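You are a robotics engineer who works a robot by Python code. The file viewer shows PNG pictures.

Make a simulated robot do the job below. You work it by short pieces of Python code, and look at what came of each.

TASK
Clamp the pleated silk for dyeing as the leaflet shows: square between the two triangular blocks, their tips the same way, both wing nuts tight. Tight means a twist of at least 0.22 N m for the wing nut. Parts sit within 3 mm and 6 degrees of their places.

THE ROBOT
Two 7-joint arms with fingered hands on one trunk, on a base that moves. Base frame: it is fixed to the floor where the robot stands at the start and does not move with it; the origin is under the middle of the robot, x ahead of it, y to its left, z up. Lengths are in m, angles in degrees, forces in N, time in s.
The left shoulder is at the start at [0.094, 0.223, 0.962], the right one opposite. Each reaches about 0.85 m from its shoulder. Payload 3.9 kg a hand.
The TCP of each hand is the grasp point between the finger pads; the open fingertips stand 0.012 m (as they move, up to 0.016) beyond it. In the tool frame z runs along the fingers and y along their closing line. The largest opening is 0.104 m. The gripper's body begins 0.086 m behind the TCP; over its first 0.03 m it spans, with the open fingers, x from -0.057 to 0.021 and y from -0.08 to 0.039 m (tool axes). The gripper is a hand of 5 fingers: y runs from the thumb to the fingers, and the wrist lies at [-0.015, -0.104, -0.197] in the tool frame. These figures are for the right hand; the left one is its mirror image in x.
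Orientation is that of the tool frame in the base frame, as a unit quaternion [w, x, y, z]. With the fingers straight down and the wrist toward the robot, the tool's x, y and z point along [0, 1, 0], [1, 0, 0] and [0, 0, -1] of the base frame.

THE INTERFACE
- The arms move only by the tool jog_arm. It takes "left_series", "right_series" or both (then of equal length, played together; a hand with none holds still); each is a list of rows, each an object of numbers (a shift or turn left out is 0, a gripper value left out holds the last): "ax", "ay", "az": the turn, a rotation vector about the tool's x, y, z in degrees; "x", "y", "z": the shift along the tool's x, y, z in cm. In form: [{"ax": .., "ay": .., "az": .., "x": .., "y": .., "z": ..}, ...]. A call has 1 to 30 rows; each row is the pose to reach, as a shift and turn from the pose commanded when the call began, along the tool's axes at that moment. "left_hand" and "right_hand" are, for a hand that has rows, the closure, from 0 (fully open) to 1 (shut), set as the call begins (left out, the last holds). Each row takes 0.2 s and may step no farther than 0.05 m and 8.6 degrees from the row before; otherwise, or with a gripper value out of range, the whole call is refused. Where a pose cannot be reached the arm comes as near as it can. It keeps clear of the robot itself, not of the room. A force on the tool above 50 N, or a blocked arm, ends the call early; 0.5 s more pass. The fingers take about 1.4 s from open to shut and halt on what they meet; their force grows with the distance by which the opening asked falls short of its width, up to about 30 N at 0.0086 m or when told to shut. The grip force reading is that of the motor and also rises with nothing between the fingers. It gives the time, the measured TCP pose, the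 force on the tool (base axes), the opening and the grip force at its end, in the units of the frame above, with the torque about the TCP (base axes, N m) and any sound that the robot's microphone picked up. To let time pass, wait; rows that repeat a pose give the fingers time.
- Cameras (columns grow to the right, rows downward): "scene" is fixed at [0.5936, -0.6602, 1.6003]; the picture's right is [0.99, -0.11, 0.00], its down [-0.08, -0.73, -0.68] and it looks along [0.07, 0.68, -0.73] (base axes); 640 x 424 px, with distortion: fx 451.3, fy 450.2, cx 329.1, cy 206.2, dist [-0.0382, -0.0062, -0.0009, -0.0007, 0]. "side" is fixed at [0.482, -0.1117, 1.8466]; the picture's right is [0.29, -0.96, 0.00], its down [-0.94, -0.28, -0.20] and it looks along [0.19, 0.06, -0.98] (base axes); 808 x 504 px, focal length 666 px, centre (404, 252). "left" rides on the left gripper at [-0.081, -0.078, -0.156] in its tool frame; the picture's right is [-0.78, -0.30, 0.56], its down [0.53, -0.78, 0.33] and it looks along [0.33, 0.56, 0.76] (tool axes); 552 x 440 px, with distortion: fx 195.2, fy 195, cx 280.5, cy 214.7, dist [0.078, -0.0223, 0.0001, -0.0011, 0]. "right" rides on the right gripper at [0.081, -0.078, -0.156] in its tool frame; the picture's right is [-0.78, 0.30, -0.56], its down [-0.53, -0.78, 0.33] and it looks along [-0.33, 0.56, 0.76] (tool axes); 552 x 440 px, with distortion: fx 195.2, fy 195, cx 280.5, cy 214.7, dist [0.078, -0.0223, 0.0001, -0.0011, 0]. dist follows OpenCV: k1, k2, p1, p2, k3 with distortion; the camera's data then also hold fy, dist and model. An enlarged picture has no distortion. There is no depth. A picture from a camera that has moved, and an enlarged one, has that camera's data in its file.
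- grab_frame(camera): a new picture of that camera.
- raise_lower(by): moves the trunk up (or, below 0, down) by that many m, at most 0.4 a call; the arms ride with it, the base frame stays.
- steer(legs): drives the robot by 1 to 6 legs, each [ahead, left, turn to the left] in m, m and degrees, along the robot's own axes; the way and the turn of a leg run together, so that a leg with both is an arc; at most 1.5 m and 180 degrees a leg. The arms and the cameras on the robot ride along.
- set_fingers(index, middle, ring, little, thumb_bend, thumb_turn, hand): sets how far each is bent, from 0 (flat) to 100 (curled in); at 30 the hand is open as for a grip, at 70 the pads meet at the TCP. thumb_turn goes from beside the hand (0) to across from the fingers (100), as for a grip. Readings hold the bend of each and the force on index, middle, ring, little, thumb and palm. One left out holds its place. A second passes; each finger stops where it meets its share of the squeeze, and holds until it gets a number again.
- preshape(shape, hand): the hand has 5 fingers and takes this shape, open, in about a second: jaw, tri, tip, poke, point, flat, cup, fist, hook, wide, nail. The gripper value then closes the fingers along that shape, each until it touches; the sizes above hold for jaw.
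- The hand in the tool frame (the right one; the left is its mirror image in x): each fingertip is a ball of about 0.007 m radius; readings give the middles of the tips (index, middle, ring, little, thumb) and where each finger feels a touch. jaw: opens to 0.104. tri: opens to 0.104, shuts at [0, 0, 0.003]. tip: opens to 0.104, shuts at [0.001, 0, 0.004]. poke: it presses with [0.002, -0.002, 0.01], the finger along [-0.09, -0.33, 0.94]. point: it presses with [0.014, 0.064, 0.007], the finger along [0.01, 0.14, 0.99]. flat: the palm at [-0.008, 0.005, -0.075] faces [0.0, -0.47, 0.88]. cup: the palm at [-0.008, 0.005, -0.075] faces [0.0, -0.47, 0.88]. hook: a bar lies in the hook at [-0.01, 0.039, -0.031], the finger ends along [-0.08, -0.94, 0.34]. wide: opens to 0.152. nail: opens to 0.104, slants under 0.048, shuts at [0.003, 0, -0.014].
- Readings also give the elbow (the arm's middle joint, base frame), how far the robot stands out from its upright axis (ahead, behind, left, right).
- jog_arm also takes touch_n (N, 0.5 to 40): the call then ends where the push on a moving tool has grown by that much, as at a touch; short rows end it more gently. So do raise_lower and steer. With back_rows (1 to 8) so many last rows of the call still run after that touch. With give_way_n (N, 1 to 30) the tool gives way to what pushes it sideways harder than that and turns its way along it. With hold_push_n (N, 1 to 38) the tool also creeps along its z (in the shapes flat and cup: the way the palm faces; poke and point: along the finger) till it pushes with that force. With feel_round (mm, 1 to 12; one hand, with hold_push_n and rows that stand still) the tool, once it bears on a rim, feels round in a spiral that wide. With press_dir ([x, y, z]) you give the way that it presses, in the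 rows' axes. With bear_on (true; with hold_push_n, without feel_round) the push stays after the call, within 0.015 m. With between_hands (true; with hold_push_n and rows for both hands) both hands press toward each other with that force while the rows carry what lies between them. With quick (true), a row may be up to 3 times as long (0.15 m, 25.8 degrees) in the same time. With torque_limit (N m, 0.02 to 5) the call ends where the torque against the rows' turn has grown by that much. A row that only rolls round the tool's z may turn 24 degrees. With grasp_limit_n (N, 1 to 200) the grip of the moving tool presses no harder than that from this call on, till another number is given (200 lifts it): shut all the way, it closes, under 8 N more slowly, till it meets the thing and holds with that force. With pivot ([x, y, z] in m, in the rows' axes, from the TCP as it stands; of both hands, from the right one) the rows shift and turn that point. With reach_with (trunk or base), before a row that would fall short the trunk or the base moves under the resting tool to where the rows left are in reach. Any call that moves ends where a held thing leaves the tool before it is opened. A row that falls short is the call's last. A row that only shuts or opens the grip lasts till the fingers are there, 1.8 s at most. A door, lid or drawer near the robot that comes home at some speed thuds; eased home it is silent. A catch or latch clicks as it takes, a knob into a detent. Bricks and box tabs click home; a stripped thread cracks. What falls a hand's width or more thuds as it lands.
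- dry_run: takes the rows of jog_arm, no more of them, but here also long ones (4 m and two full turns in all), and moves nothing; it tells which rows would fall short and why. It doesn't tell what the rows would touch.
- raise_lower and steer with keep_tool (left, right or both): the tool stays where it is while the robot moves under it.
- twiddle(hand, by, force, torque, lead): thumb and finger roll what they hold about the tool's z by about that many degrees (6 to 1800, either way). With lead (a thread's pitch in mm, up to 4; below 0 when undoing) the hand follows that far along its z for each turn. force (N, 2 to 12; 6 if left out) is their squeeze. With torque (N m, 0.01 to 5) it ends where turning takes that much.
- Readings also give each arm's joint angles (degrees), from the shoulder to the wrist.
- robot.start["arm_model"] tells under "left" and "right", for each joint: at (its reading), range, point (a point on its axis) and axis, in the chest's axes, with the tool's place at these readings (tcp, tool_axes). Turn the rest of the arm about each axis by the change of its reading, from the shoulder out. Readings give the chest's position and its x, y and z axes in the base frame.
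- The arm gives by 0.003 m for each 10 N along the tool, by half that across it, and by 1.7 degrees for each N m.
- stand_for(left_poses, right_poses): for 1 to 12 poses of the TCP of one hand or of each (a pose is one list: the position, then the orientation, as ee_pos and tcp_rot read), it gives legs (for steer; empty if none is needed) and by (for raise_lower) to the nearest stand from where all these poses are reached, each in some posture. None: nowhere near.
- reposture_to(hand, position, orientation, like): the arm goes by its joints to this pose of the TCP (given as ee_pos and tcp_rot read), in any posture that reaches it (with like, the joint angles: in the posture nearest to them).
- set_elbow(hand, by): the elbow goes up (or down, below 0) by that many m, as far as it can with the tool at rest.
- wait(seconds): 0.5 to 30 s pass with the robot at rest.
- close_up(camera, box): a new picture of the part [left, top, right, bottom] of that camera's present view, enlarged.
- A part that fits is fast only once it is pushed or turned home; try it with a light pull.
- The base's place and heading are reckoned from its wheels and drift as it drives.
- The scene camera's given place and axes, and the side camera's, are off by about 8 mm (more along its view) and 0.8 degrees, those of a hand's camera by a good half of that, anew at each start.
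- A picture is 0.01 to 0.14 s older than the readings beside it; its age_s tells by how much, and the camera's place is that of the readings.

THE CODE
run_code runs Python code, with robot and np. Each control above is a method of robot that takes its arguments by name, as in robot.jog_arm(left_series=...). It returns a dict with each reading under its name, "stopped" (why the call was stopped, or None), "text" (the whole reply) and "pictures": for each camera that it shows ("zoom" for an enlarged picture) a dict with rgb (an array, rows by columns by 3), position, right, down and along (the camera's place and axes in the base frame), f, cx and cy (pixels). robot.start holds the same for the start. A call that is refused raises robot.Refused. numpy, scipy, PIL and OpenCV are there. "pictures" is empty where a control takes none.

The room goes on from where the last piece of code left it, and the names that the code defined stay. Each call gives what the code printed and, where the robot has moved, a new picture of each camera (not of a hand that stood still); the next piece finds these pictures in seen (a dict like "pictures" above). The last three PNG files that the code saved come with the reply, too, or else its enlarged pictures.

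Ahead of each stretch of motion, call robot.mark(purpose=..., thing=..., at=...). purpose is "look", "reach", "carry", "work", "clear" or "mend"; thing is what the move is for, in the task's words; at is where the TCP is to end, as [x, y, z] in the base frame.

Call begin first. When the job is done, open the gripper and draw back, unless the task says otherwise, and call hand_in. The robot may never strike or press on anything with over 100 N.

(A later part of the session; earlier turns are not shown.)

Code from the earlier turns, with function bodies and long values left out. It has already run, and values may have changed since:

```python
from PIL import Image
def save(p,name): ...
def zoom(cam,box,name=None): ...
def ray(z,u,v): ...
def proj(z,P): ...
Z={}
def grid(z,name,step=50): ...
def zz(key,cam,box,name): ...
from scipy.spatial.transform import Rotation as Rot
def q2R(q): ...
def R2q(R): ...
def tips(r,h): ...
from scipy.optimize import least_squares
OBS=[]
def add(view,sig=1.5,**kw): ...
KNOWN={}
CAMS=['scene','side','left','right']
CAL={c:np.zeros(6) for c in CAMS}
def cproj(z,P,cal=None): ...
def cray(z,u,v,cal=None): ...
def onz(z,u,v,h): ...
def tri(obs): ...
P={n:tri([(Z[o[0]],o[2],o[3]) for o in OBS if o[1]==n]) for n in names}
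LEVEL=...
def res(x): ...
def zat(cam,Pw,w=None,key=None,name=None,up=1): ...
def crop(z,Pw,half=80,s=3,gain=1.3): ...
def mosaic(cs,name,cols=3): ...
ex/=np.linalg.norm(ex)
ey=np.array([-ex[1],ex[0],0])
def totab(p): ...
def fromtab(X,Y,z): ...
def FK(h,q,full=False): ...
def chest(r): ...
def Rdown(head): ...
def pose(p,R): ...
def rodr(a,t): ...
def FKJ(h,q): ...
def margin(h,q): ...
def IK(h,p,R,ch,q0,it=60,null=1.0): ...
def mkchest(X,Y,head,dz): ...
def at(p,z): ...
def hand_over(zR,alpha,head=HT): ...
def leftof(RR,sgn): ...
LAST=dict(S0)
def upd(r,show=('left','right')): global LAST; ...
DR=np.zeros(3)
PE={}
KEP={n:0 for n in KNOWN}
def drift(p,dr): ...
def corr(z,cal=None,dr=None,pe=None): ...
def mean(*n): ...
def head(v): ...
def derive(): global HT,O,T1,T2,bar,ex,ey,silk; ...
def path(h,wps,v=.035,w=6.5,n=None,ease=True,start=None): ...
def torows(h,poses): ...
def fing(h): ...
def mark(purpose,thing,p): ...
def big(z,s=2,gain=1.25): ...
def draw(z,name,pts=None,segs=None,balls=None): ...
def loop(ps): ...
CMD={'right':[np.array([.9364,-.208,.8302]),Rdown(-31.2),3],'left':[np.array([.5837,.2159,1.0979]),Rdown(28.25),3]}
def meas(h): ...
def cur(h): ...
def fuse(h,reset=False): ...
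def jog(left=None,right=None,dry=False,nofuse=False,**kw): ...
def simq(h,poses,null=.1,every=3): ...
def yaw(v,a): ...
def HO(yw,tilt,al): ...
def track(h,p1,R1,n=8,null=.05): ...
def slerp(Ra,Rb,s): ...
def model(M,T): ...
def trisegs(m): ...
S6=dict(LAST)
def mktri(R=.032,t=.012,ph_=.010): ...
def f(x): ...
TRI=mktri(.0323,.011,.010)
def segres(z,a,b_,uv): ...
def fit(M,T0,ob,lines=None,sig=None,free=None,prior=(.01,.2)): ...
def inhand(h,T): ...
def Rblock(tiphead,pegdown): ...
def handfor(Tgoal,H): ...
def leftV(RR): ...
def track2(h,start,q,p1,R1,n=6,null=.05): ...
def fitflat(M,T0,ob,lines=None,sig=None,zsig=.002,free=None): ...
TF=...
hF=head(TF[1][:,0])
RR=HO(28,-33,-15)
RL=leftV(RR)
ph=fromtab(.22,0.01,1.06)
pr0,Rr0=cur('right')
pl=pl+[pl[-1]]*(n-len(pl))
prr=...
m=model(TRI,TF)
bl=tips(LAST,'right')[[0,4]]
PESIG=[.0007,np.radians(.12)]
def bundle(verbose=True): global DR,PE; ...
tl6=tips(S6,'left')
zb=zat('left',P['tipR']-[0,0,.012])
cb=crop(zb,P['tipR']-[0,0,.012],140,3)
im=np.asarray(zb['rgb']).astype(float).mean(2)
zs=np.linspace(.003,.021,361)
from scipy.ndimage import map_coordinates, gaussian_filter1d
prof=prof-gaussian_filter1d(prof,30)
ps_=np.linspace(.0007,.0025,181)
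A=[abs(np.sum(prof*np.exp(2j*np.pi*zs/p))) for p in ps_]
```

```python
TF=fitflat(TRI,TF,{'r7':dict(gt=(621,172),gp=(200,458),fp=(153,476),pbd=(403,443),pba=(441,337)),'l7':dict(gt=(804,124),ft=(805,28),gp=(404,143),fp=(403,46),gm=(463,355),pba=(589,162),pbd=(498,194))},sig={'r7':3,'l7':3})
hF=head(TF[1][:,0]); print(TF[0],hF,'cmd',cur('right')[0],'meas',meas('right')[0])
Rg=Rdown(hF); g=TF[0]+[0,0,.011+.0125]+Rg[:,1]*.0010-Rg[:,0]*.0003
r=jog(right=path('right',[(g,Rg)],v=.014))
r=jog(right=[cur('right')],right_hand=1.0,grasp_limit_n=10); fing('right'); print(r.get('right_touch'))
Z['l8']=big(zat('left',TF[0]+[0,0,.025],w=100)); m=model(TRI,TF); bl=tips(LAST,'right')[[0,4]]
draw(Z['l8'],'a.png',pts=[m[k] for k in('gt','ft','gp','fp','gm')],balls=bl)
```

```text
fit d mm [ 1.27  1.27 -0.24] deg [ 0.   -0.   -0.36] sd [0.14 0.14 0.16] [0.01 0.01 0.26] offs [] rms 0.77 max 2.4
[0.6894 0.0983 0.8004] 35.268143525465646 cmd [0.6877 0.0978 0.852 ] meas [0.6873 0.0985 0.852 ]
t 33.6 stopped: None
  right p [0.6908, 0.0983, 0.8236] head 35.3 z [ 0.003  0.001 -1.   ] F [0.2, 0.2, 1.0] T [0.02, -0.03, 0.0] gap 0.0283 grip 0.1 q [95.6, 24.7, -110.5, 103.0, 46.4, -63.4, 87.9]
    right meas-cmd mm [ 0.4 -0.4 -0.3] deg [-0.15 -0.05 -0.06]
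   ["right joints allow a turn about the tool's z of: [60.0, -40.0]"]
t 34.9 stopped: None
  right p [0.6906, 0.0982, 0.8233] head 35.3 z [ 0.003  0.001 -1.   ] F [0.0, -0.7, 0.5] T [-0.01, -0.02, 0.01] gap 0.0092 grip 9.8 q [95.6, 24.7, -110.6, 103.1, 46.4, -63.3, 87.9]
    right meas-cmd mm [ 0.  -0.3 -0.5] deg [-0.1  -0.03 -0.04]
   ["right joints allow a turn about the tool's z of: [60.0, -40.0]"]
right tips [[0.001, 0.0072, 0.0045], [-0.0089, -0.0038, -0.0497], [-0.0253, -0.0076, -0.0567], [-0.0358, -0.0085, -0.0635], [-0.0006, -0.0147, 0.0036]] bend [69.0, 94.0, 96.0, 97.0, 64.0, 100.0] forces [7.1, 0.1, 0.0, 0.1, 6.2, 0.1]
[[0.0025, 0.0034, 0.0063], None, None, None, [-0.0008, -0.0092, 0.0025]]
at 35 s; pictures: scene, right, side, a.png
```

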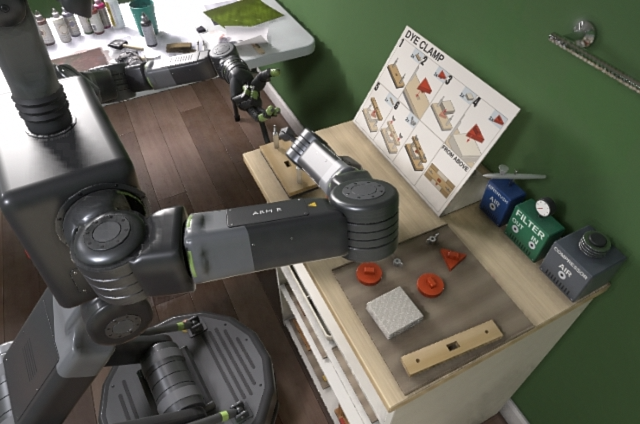

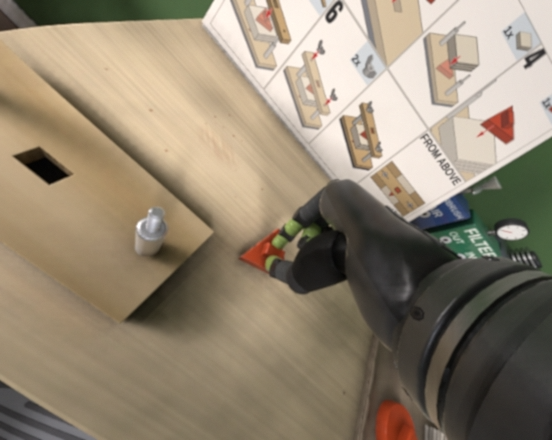

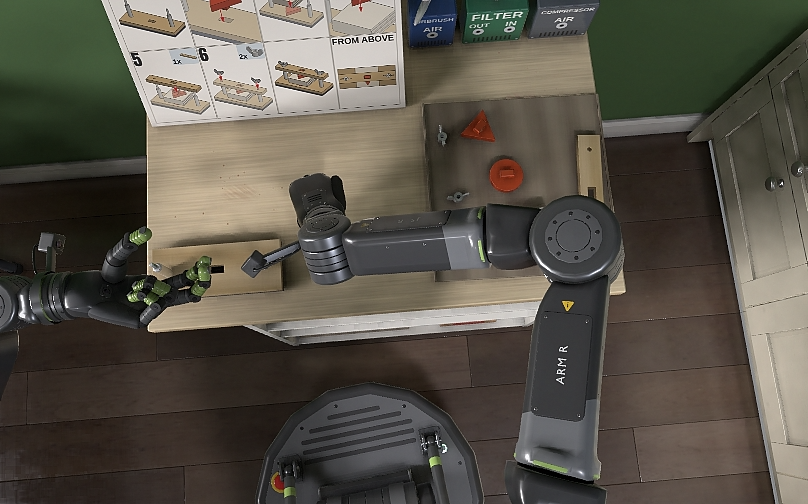

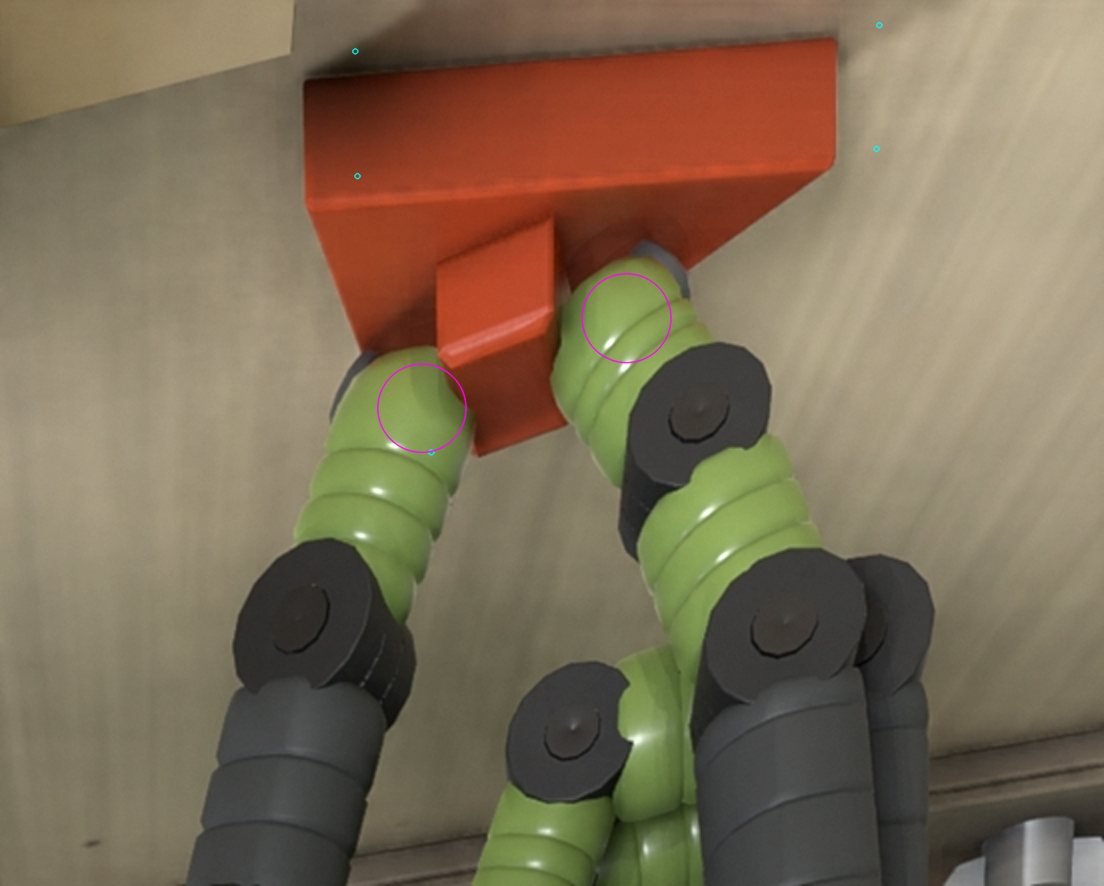

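```python
pl0,Rl0=cur('left'); pr0,Rr0=cur('right')
HR=(np.array([0,-.003,.0233]),np.stack([[0,1.,0],[1.,0,0],[0,0,-1.]],1))   # block in the right tool frame
# block axes in the left tool frame for the corner grip: tip 120 deg clockwise from +y
uL=np.array([-.866025,-.5,0]); AV=np.stack([uL,np.cross([0,0,1.],uL),[0,0,1.]],1)
TBh=(ph+RR@HR[0],RR@HR[1]); RLv=TBh[1]@AV.T; print(np.degrees(Rot.from_matrix(RLv.T@RL).magnitude()))
pre=TBh[0]-RLv@np.array([0,-.004,.034])
prr=path('right',[(pr0+[0,0,.04],Rr0),(fromtab(.21,.04,.98),slerp(Rr0,RR,.55)),(ph,RR)],v=.03,w=7); n=len(prr)
pl=path('left',[(pre-RLv[:,2]*.04+[0,0,.015],slerp(Rl0,RLv,.8)),(pre,RLv)],v=.03); k=n+2-len(pl); print(n,len(pl))
pl=[(pl0,Rl0)]*k+pl; prr=prr+[prr[-1]]*2
simq('left',pl,.05,every=6); simq('right',prr,.05,every=4)
for (a,Ra),(b_,Rb) in list(zip(prr,pl)):
    print(totab(a).round(3),'Rcam',totab(a+Ra@[.081,-.078,-.156]).round(2),'L',totab(b_).round(3),'Lcam',totab(b_+Rb@[-.081,-.078,-.156]).round(2),'Lwrist',totab(b_+Rb@[.015,-.104,-.197]).round(2),'Lkn',totab(b_+Rb@[.05,.06,-.04]).round(2))
d=robot.dry_run(left_series=torows('left',pl),right_series=torows('right',prr)); print(d['text'])
```

```text
0.0007162131260131658
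13 9
   left 0 [ 41.  54. -36. 103. 149. -62. 135.] 0.0 elbow [-0.32 -0.34  0.97]
   left 6 [ 38.  53. -34. 105. 146. -61. 136.] 0.0 elbow [-0.31 -0.34  0.96]
   left 12 [ 41.  37. -48. 110. 132. -43. 144.] 0.0 elbow [-0.25 -0.29  0.92]
   left 14 [ 44.  34. -50. 108. 131. -41. 146.] 0.0 elbow [-0.24 -0.27  0.92]
   right 0 [  97.   25. -110.  103.   48.  -64.   87.] 0.0 elbow [ 0.48 -0.07  1.13]
   right 4 [ 103.   38. -101.  110.   65.  -59.   79.] 0.0 elbow [ 0.55 -0.1   1.16]
   right 8 [102.  55. -92. 112.  93. -48.  64.] 0.0 elbow [ 0.63 -0.16  1.15]
   right 12 [ 98.  62. -85. 112. 113. -44.  57.] 0.0 elbow [ 0.65 -0.19  1.14]
   right 14 [ 98.  62. -85. 112. 113. -44.  57.] 0.0 elbow [ 0.65 -0.19  1.14]
[0.157 0.071 0.836] Rcam [ 0.1  -0.02  0.99] L [ 0.01  -0.021  1.05 ] Lcam [-0.16  0.02  0.98] Lwrist [-0.21 -0.06  1.02] Lkn [ 0.02 -0.1   1.02]
[0.157 0.071 0.859] Rcam [ 0.1  -0.02  1.01] L [ 0.01  -0.021  1.05 ] Lcam [-0.16  0.02  0.98] Lwrist [-0.21 -0.06  1.02] Lkn [ 0.02 -0.1   1.02]
[0.161 0.069 0.885] Rcam [ 0.1  -0.02  1.04] L [ 0.01  -0.021  1.05 ] Lcam [-0.16  0.02  0.98] Lwrist [-0.21 -0.06  1.02] Lkn [ 0.02 -0.1   1.02]
[0.171 0.064 0.909] Rcam [ 0.13 -0.02  1.08] L [ 0.01  -0.021  1.05 ] Lcam [-0.16  0.02  0.98] Lwrist [-0.21 -0.06  1.02] Lkn [ 0.02 -0.1   1.02]
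[0.183 0.057 0.929] Rcam [ 0.16 -0.02  1.1 ] L [ 0.01  -0.021  1.05 ] Lcam [-0.16  0.02  0.98] Lwrist [-0.21 -0.06  1.02] Lkn [ 0.02 -0.1   1.02]
[0.194 0.051 0.946] Rcam [ 0.18 -0.02  1.13] L [ 0.01  -0.021  1.05 ] Lcam [-0.16  0.02  0.98] Lwrist [-0.21 -0.06  1.02] Lkn [ 0.02 -0.1   1.02]
[0.204 0.045 0.963] Rcam [ 0.21 -0.01  1.15] L [ 0.02  -0.025  1.045] Lcam [-0.15  0.02  0.97] Lwrist [-0.2  -0.07  1.02] Lkn [ 0.03 -0.11  1.01]
[0.211 0.039 0.983] Rcam [ 0.24 -0.01  1.17] L [ 0.039 -0.031  1.038] Lcam [-0.13  0.01  0.96] Lwrist [-0.18 -0.07  1.01] Lkn [ 0.05 -0.11  1.  ]
[0.216 0.033 1.004] Rcam [ 0.26 -0.01  1.19] L [ 0.063 -0.036  1.03 ] Lcam [-0.11  0.01  0.95] Lwrist [-0.15 -0.08  1.  ] Lkn [ 0.07 -0.12  1.  ]
[0.219 0.025 1.023] Rcam [ 0.28 -0.    1.2 ] L [ 0.087 -0.038  1.025] Lcam [-0.08  0.    0.95] Lwrist [-0.13 -0.08  0.99] Lkn [ 0.1  -0.12  0.99]
[0.221 0.017 1.043] Rcam [ 0.3  -0.    1.22] L [ 0.113 -0.038  1.022] Lcam [-0.06  0.    0.94] Lwrist [-0.1  -0.08  0.99] Lkn [ 0.12 -0.12  0.99]
[0.221 0.012 1.055] Rcam [ 0.31 -0.    1.22] L [ 0.138 -0.036  1.02 ] Lcam [-0.03  0.    0.94] Lwrist [-0.08 -0.08  0.99] Lkn [ 0.15 -0.12  0.99]
[0.221 0.009 1.06 ] Rcam [ 0.31 -0.    1.23] L [ 0.162 -0.03   1.021] Lcam [-0.01  0.01  0.94] Lwrist [-0.05 -0.07  0.99] Lkn [ 0.17 -0.11  0.99]
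[0.221 0.009 1.06 ] Rcam [ 0.31 -0.    1.23] L [ 0.176 -0.022  1.025] Lcam [0.01 0.02 0.94] Lwrist [-0.04 -0.07  0.99] Lkn [ 0.19 -0.1   1.  ]
[0.221 0.009 1.06 ] Rcam [ 0.31 -0.    1.23] L [ 0.182 -0.018  1.027] Lcam [0.01 0.02 0.94] Lwrist [-0.03 -0.06  0.99] Lkn [ 0.19 -0.1   1.  ]
every row is in reach
left fingertips at the last pose, as now bent (base frame): [[0.62, 0.01, 1.0], [0.606, 0.005, 1.011], [0.564, 0.07, 1.017], [0.552, 0.072, 1.021], [0.626, 0.073, 1.054]]
right fingertips at the last pose, as now bent (base frame): [[0.659, 0.024, 1.058], [0.687, -0.018, 1.081], [0.694, -0.033, 1.073], [0.7, -0.043, 1.068], [0.644, 0.008, 1.062]]
at 35 s; pictures: scene, side
```

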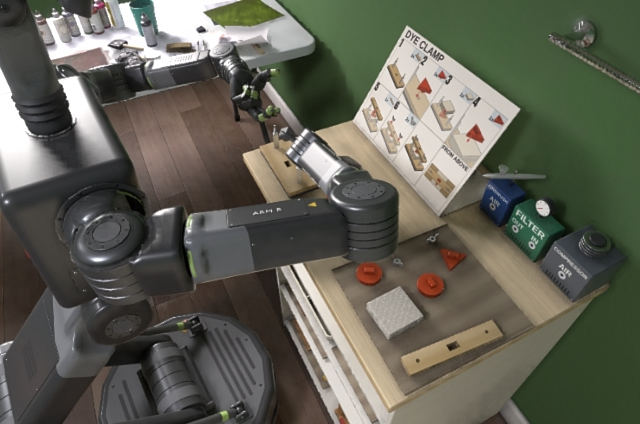

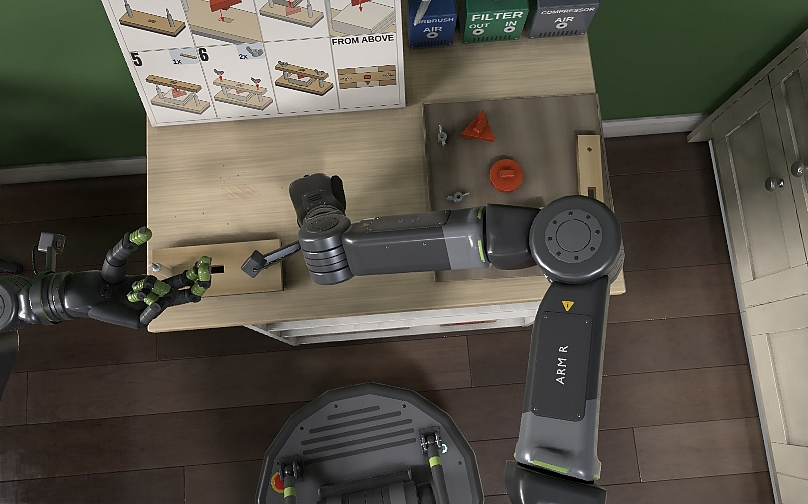

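```python
ph=fromtab(.22,0.01,1.08); TBh=(ph+RR@HR[0],RR@HR[1]); pre=TBh[0]-RLv@np.array([0,-.004,.034])
prr=path('right',[(pr0+[0,0,.04],Rr0),(fromtab(.21,.04,.99),slerp(Rr0,RR,.55)),(ph,RR)],v=.03,w=7); n=len(prr)
pl=path('left',[(pre-RLv[:,2]*.04+[0,0,.018],slerp(Rl0,RLv,.8)),(pre,RLv)],v=.03); k=n+2-len(pl)
pl=[(pl0,Rl0)]*k+pl; prr=prr+[prr[-1]]*2
mark('mend','lower triangular block',ph)
r=jog(left=pl,right=prr); fing('left'); fing('right'); print(r.get('right_touch'))
pR,R_=meas('right'); TB=(pR+R_@HR[0],R_@HR[1]); m=model(TRI,TB); S9=dict(LAST)
for c in CAMS: Z['i_'+c]=big(zat(c,TB[0])) if c in('left','right') else zat(c,TB[0])
bl=np.vstack([tips(LAST,'left')[[0,1,4]],tips(LAST,'right')[[0,4]]]); ks=('ft','fp','fm','gt','gp','gm')
draw(Z['i_left'],'a.png',pts=[m[k] for k in ks],balls=bl); draw(Z['i_right'],'b.png',pts=[m[k] for k in ks],balls=bl)
mosaic([draw(Z[k_],None,pts=[m[k] for k in ks],balls=bl) for k_ in('i_side','i_scene')],'c.png',cols=1)
for c in CAMS: print(c,{k:cproj(Z['i_'+c],m[k]).round(0).tolist() for k in ks})
```

```text
t 39.1 stopped: None
  left p [0.6202, 0.0423, 1.0477] head -101.7 z [ 0.639 -0.541  0.547] F [-1.0, -0.4, -0.3] T [0.01, -0.01, 0.03] gap 0.0664 grip 0.1 q [47.5, 35.5, -52.2, 108.9, 133.6, -38.9, 146.2]
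  right p [0.657, 0.0175, 1.0803] head 41.1 z [-0.637  0.545 -0.545] F [0.2, 0.5, -0.2] T [0.03, -0.01, 0.01] gap 0.0083 grip 10.3 q [99.1, 61.1, -83.4, 112.1, 113.4, -45.8, 58.6]
    left meas-cmd mm [ 2.9 -1.3  0.6] deg [ 0.23 -0.04 -0.06]
    right meas-cmd mm [0.3 0.  0.3] deg [-0.06 -0.02  0.13]
   ["left joints allow a turn about the tool's z of: [30.0, -60.0]", "right joints allow a turn about the tool's z of: [150.0, -150.0]"]
left tips [[-0.0091, 0.041, 0.0038], [0.0084, 0.0408, 0.0037], [0.0248, -0.0076, -0.0559], [0.0358, -0.0085, -0.062], [-0.0001, -0.0422, 0.0029]] bend [44.0, 44.0, 95.0, 96.0, 46.0, 99.0] forces [0.1, 0.1, 0.1, 0.0, 0.1, 0.1]
right tips [[0.001, 0.0077, 0.0044], [-0.0079, -0.0013, -0.059], [-0.0253, -0.0036, -0.0657], [-0.036, -0.0055, -0.0704], [0.0002, -0.0138, 0.0027]] bend [69.0, 100.0, 100.0, 100.0, 65.0, 100.0] forces [8.8, 0.0, 0.1, 0.0, 8.4, 0.0]
[[0.0007, 0.0033, 0.0041], None, None, None, [-0.0001, -0.009, 0.004]]
scene {'ft': [386.0, 187.0], 'fp': [260.0, 140.0], 'fm': [310.0, 310.0], 'gt': [410.0, 182.0], 'gp': [283.0, 134.0], 'gm': [333.0, 306.0]}
side {'ft': [347.0, 123.0], 'fp': [337.0, 300.0], 'fm': [524.0, 335.0], 'gt': [382.0, 91.0], 'gp': [374.0, 267.0], 'gm': [561.0, 304.0]}
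left {'ft': [905.0, 464.0], 'fp': [366.0, 762.0], 'fm': [432.0, 142.0], 'gt': [954.0, 483.0], 'gp': [432.0, 767.0], 'gm': [491.0, 169.0]}
right {'ft': [661.0, 154.0], 'fp': [217.0, 464.0], 'fm': [737.0, 747.0], 'gt': [723.0, 123.0], 'gp': [271.0, 442.0], 'gm': [807.0, 738.0]}
at 39 s; pictures: scene, right, left, side, a.png, b.png, c.png
```

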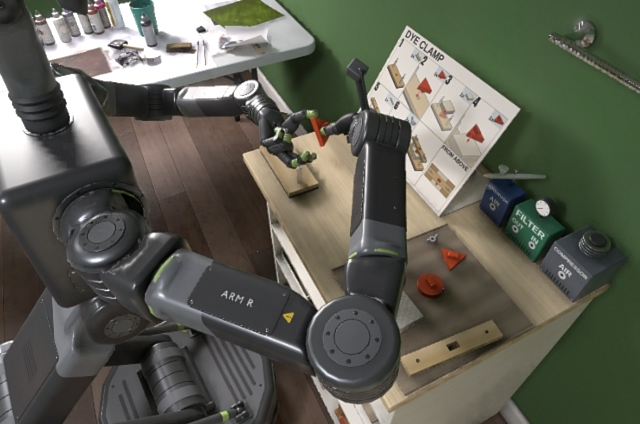

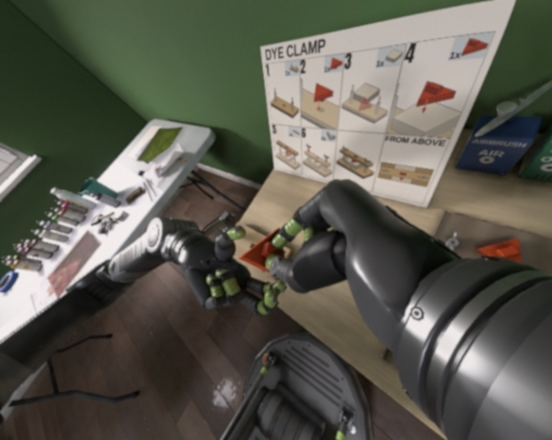

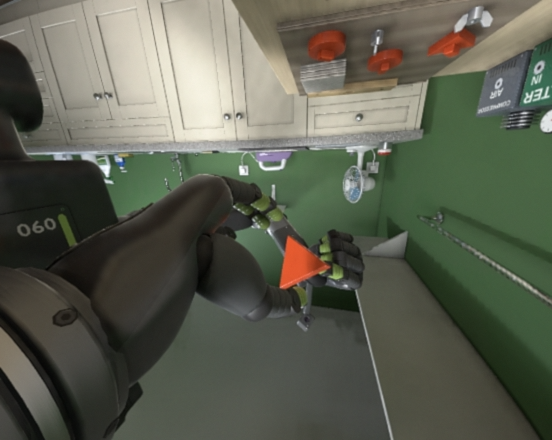

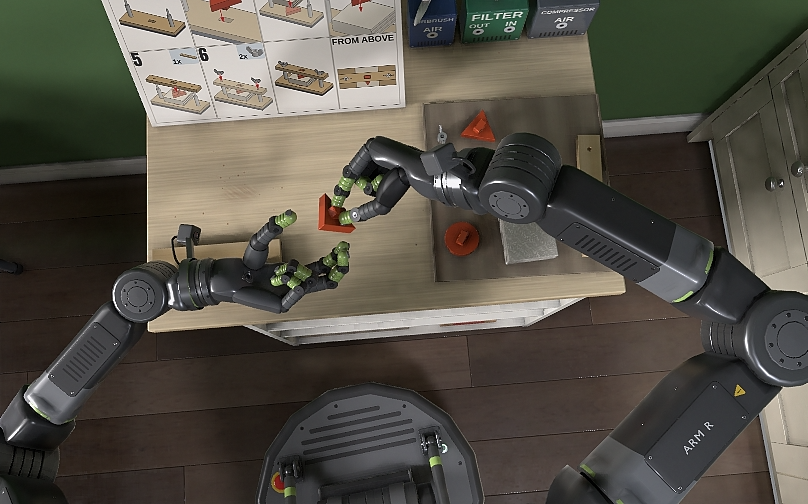

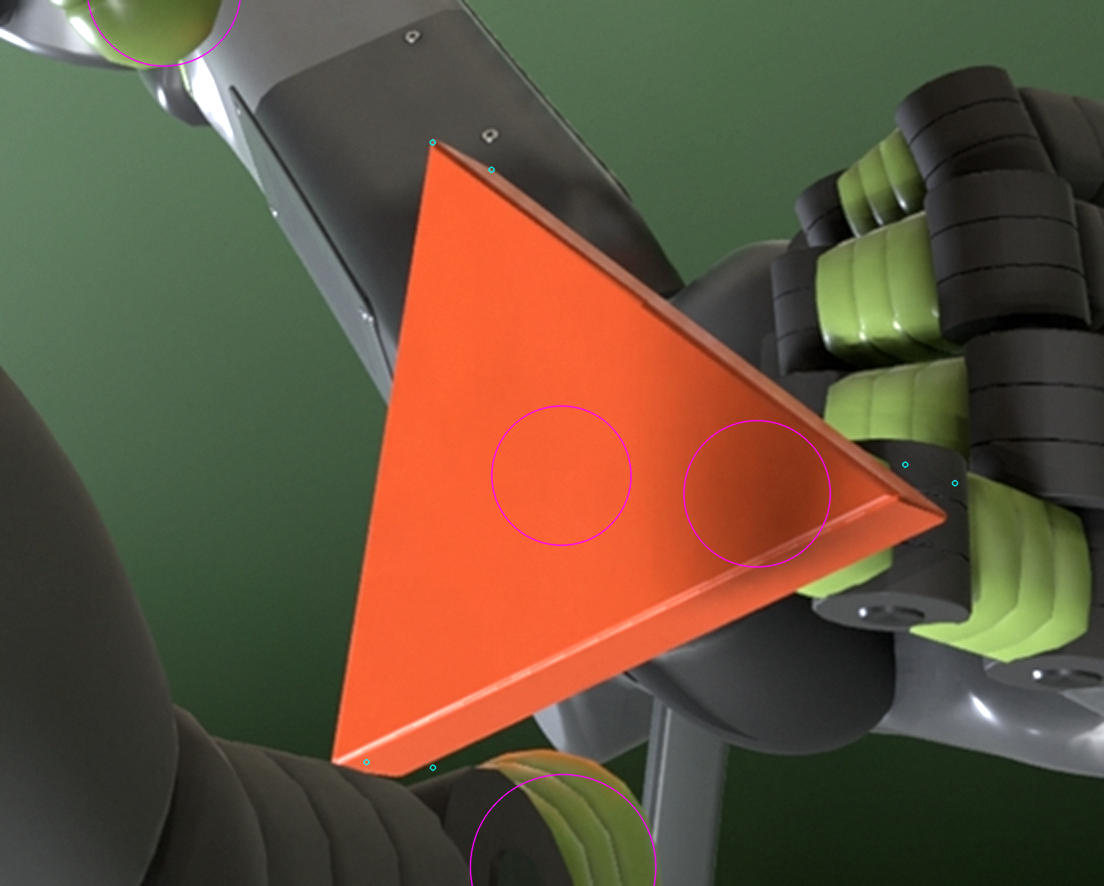

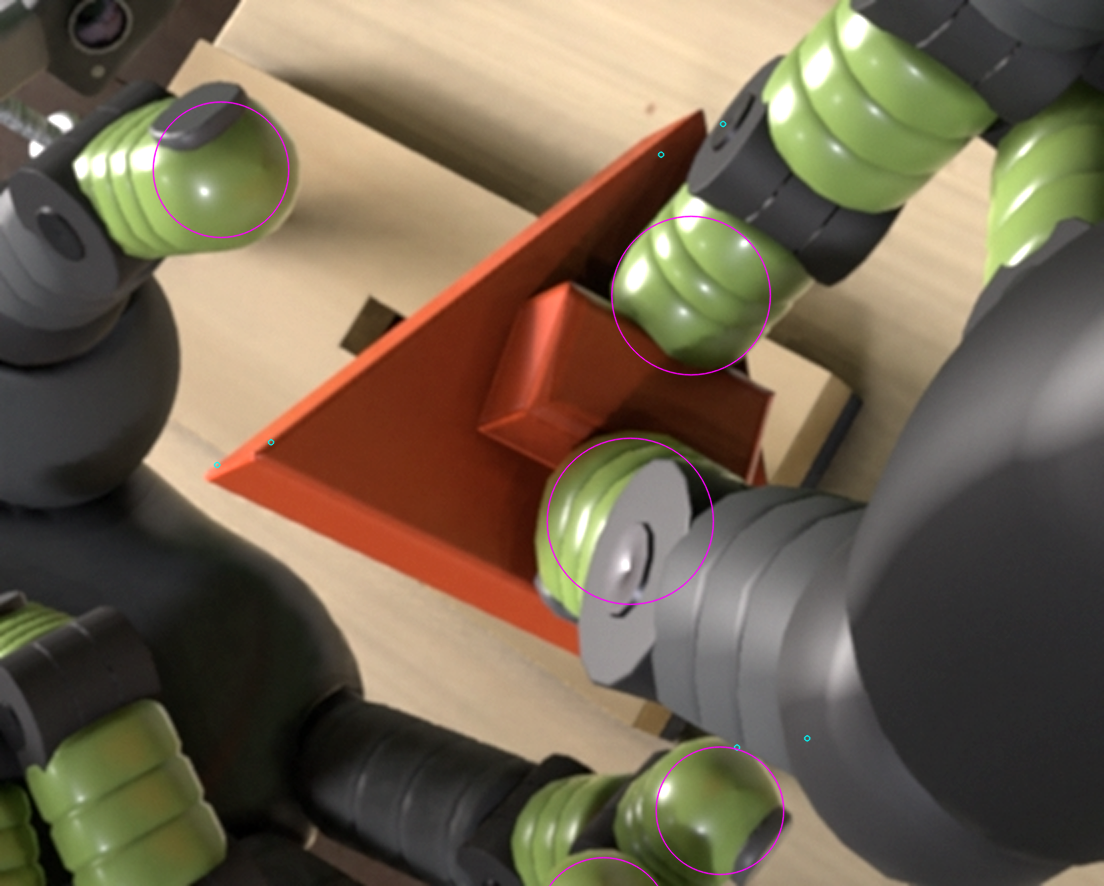

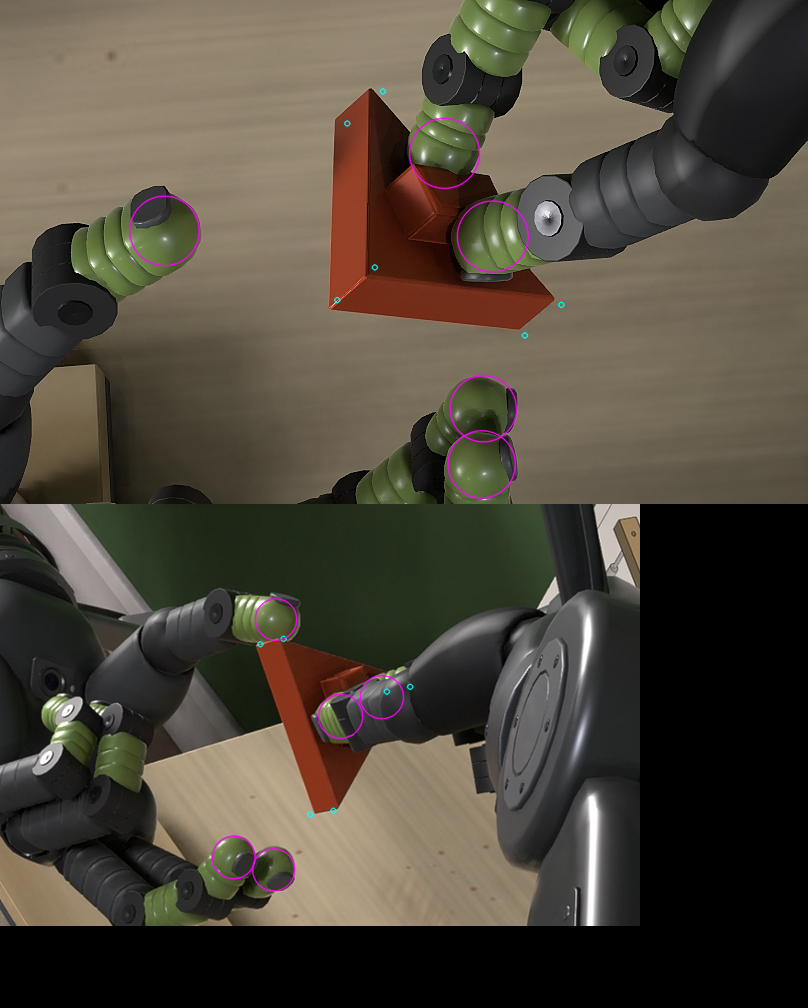

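```python
ob={'i_left':dict(ft=(895,496),fp=(333,762),fm=(433,141),gt=(947,518),gp=(398,776)),'i_right':dict(gt=(702,110),fp=(206,477),gp=(258,454)),
'i_side':dict(ft=(335,120),gt=(371,88),fp=(329,309),gp=(366,277),fm=(519,329),gm=(555,299)),'i_scene':dict(fp=(255,144),fm=(315,310),gm=(338,306))}
tl=tips(LAST,'left')
fb=[('i_side',4,(164,231),2.5),('i_side',0,(481,408),2.5),('i_side',1,(480,464),2.5),('i_scene',4,(276,115),2.5),('i_scene',1,(235,356),2.5),('i_scene',0,(273,365),2.5),('i_right',4,(222,172),5),('i_right',0,(720,805),5)]
def f(x):
    T=(TB[0]+x[:3],TB[1]@Rot.from_rotvec(x[3:6]).as_matrix()); m=model(TRI,T); r=[]
    off={'i_left':x[8:11],'i_right':x[11:14],'i_side':x[14:17],'i_scene':x[17:20]}
    for v,o in ob.items():
        for k,uv in o.items(): r+=list((cproj(Z[v],m[k]-off[v])-uv)/(3 if v in('i_left','i_right') else 1.5))
    for v,i,uv,s_ in fb: r+=list((cproj(Z[v],tl[i]+x[20:23]-off[v])-uv)/s_)
    r+=list(x[6:8]/.001)+list(x[11:20]/.001)+list(x[20:23]/.0007)+list((x[8:11]-x[20:23])/.0006)
    return np.array(r)
s=least_squares(f,np.zeros(23),x_scale=.001); x=s.x; print((x*1000).round(2),np.sqrt(np.mean(s.fun**2)),np.abs(s.fun).max())
TBw=(TB[0]+x[:3],TB[1]@Rot.from_rotvec(x[3:6]).as_matrix())
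pL,RL_=meas('left'); pL=pL+x[20:23]
print('block in left frame',RL_.T@(TBw[0]-pL), np.degrees(Rot.from_matrix(RL_.T@TBw[1]@AV.T).as_rotvec())); print('left true - cmd',pL-cur('left')[0])
```

```text
[ -0.31   1.41  -0.55 -34.28 -18.77  45.23  -0.    -0.     1.24  -0.35  -0.4    0.06  -0.18   0.37   0.1   -0.15  -0.22  -0.4    0.25   0.2    0.12   0.04
  -0.17] 0.481489329566409 1.8688675073118115
block in left frame [ 0.0011 -0.0051  0.0302] [0.922  2.0185 2.5196]
left true - cmd [ 0.0021 -0.0008  0.0002]
at 39 s; pictures: none, as the robot has not moved
```

```python
CMD['left'][0]=cur('left')[0]+.8*(pL-cur('left')[0]); CMD['left'][1]=slerp(cur('left')[1],RL_,.5)
RLg=TBw[1]@AV.T; pLg=TBw[0]-RLg@np.array([-.0002,-.0040,-.0015])
mark('mend','lower triangular block',pLg)
r=jog(left=path('left',[(pLg,RLg)],v=.014))
r=jog(left=[cur('left')]*2,left_hand=1.0,grasp_limit_n=10); fing('left'); fing('right'); print(r.get('left_touch'),r.get('right_touch'),r['left_mean force'],r['right_mean force'])
def look3(T,pre_):
    m=model(TRI,T); bl=tips(LAST,'left')[[0,1,4]]
    Z[pre_+'left']=big(zat('left',T[0])); Z[pre_+'side']=zat('side',T[0]); Z[pre_+'scene']=zat('scene',T[0])
    draw(Z[pre_+'left'],'a.png',pts=[m[k] for k in ks],balls=bl)
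    mosaic([draw(Z[pre_+k_],None,pts=[m[k] for k in ks],balls=bl) for k_ in('side','scene')],'c.png',cols=1)
look3(TBw,'j_')
```

```text
t 40.5 stopped: None
  left p [0.638, 0.0261, 1.067] head -99.0 z [ 0.615 -0.541  0.574] F [-0.6, 0.1, -0.3] T [-0.03, 0.02, 0.02] gap 0.0664 grip 0.1 q [50.6, 31.4, -53.4, 107.1, 131.2, -36.7, 146.6]
    left meas-cmd mm [-1.9  0.4  0.7] deg [-0.17 -0.06 -0.15]
   ["left joints allow a turn about the tool's z of: [20.0, -70.0]"]
t 42.4 stopped: None
  left p [0.638, 0.0255, 1.0659] head -99.1 z [ 0.614 -0.542  0.574] F [-1.4, -2.5, 0.5] T [0.0, 0.01, -0.03] gap 0.0344 grip 0.0 q [50.7, 31.4, -53.5, 107.1, 131.1, -36.7, 146.7]
    left meas-cmd mm [-1.4 -0.3 -0.5] deg [-0.17 -0.01 -0.21]
   ["left joints allow a turn about the tool's z of: [20.0, -70.0]"]
left tips [[-0.0092, 0.0249, 0.004], [0.0089, 0.02, 0.0047], [0.0248, -0.0076, -0.0559], [0.0358, -0.0085, -0.062], [0.0006, -0.0299, 0.0034]] bend [56.0, 60.0, 95.0, 96.0, 54.0, 100.0] forces [0.5, 2.9, 0.0, 0.0, 0.7, 0.0]
right tips [[0.001, 0.0077, 0.0044], [-0.0079, -0.0013, -0.059], [-0.0253, -0.0036, -0.0657], [-0.036, -0.0055, -0.0704], [0.0002, -0.0138, 0.0027]] bend [69.0, 100.0, 100.0, 100.0, 65.0, 100.0] forces [10.9, 0.0, 0.1, 0.0, 7.7, 0.1]
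[[-0.003, 0.023, 0.0053], [0.0036, 0.0162, 0.0048], None, None, [0.0, -0.0227, 0.003]] [[0.001, 0.0036, 0.0047], None, None, None, [0.0005, -0.0077, 0.0046]] [-0.21, -0.44, -0.13] [0.08, 0.61, 0.08]
at 42 s; pictures: scene, left, side, a.png, c.png
```

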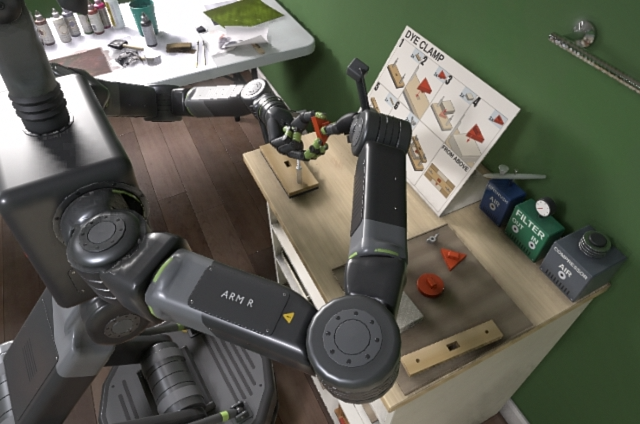

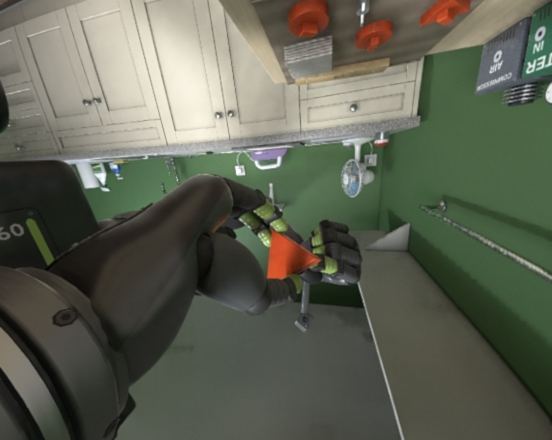

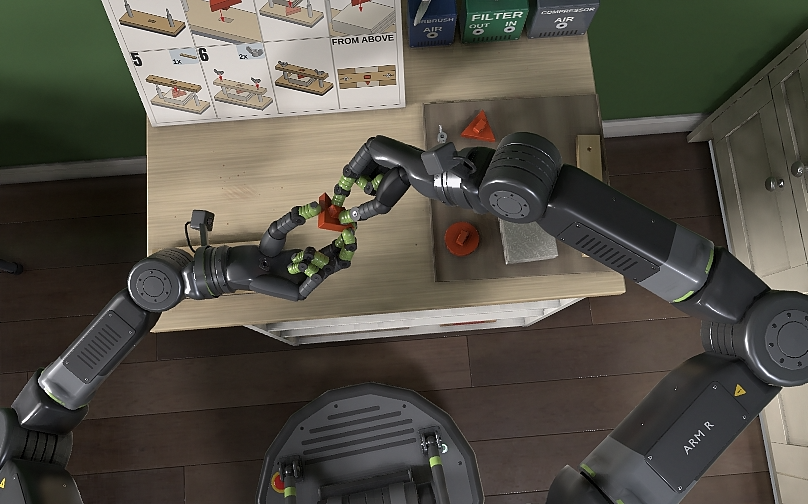

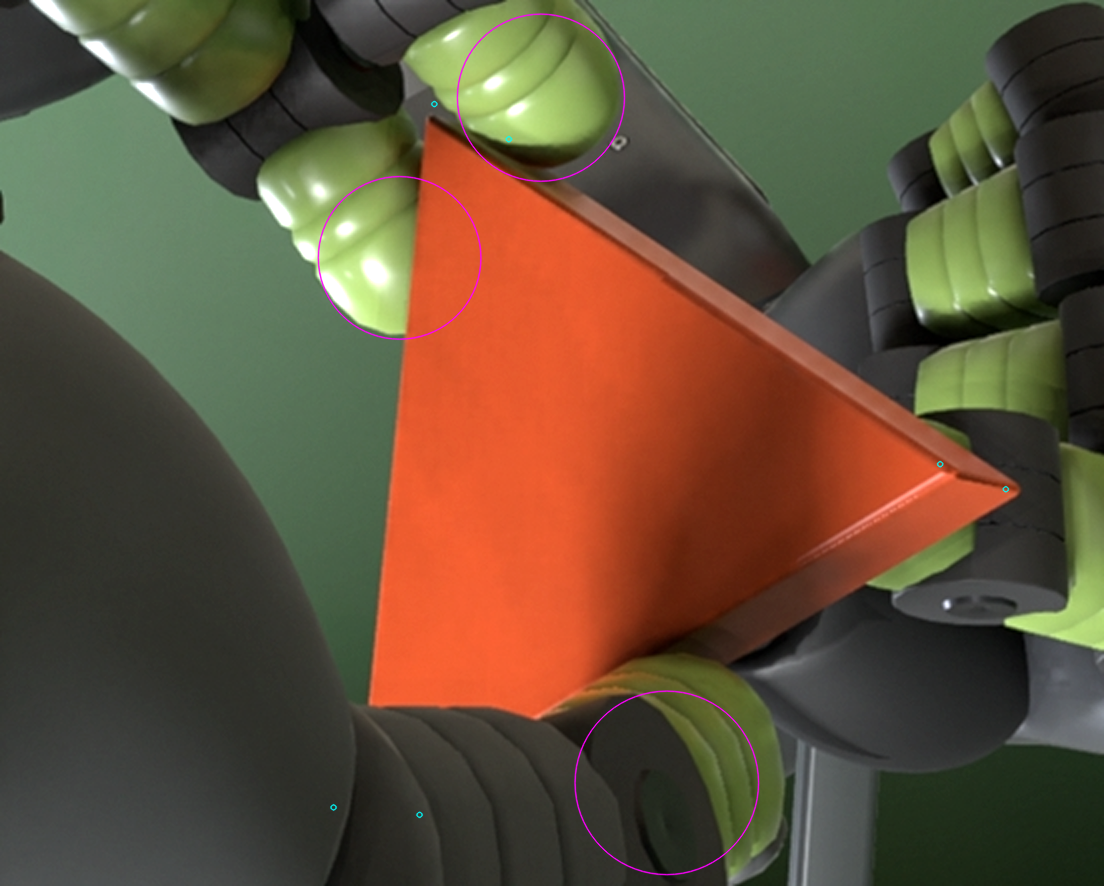

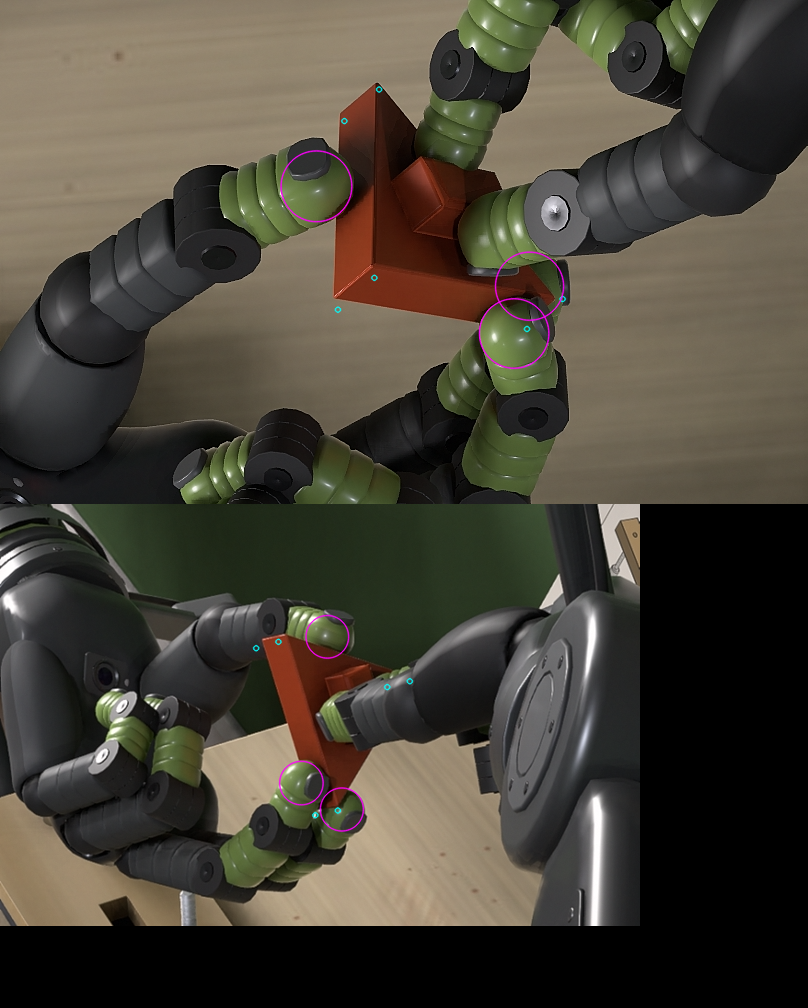

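```python
r=upd(robot.wait(seconds=1.0)); fing('left'); fing('right'); print(r.get('left_touch'),r.get('right_touch'),r.get('left_mean force'),r.get('right_mean force'))
look3(TBw,'j_')
```

```text
t 43.4 stopped: None
  left p [0.6371, 0.0237, 1.0673] head -99.3 z [ 0.612 -0.544  0.574] F [-2.7, -3.2, 0.4] T [0.04, 0.01, -0.06] gap 0.0294 grip 5.9 q [50.6, 31.4, -53.5, 107.1, 131.1, -36.8, 146.6]
  right p [0.6574, 0.0177, 1.081] head 41.0 z [-0.636  0.548 -0.543] F [2.9, 3.8, 2.5] T [0.03, 0.01, -0.01] gap 0.0078 grip 9.5 q [99.1, 61.1, -83.3, 111.9, 113.4, -45.8, 58.6]
left tips [[-0.0092, 0.0249, 0.004], [0.0086, 0.0139, 0.0065], [0.0248, -0.0076, -0.0559], [0.0358, -0.0085, -0.062], [-0.0012, -0.0322, 0.0024]] bend [55.0, 62.0, 95.0, 96.0, 54.0, 100.0] forces [0.7, 6.3, 0.0, 0.0, 1.8, 0.1]
right tips [[0.001, 0.0077, 0.0044], [-0.0079, -0.0013, -0.059], [-0.0253, -0.0036, -0.0657], [-0.036, -0.0055, -0.0704], [-0.0004, -0.0126, 0.0011]] bend [68.0, 100.0, 100.0, 100.0, 65.0, 100.0] forces [12.9, 0.0, 0.0, 0.0, 7.2, 0.0]
[[-0.0038, 0.0213, 0.0045], [0.0051, 0.0115, 0.0063], None, None, [-0.0015, -0.0246, 0.0033]] [[0.0016, 0.0053, 0.0048], None, None, None, [0.0004, -0.0074, 0.003]] [-1.82, -2.67, 0.09] [1.68, 2.71, 1.66]
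at 43 s; pictures: scene, left, side, a.png, c.png
```

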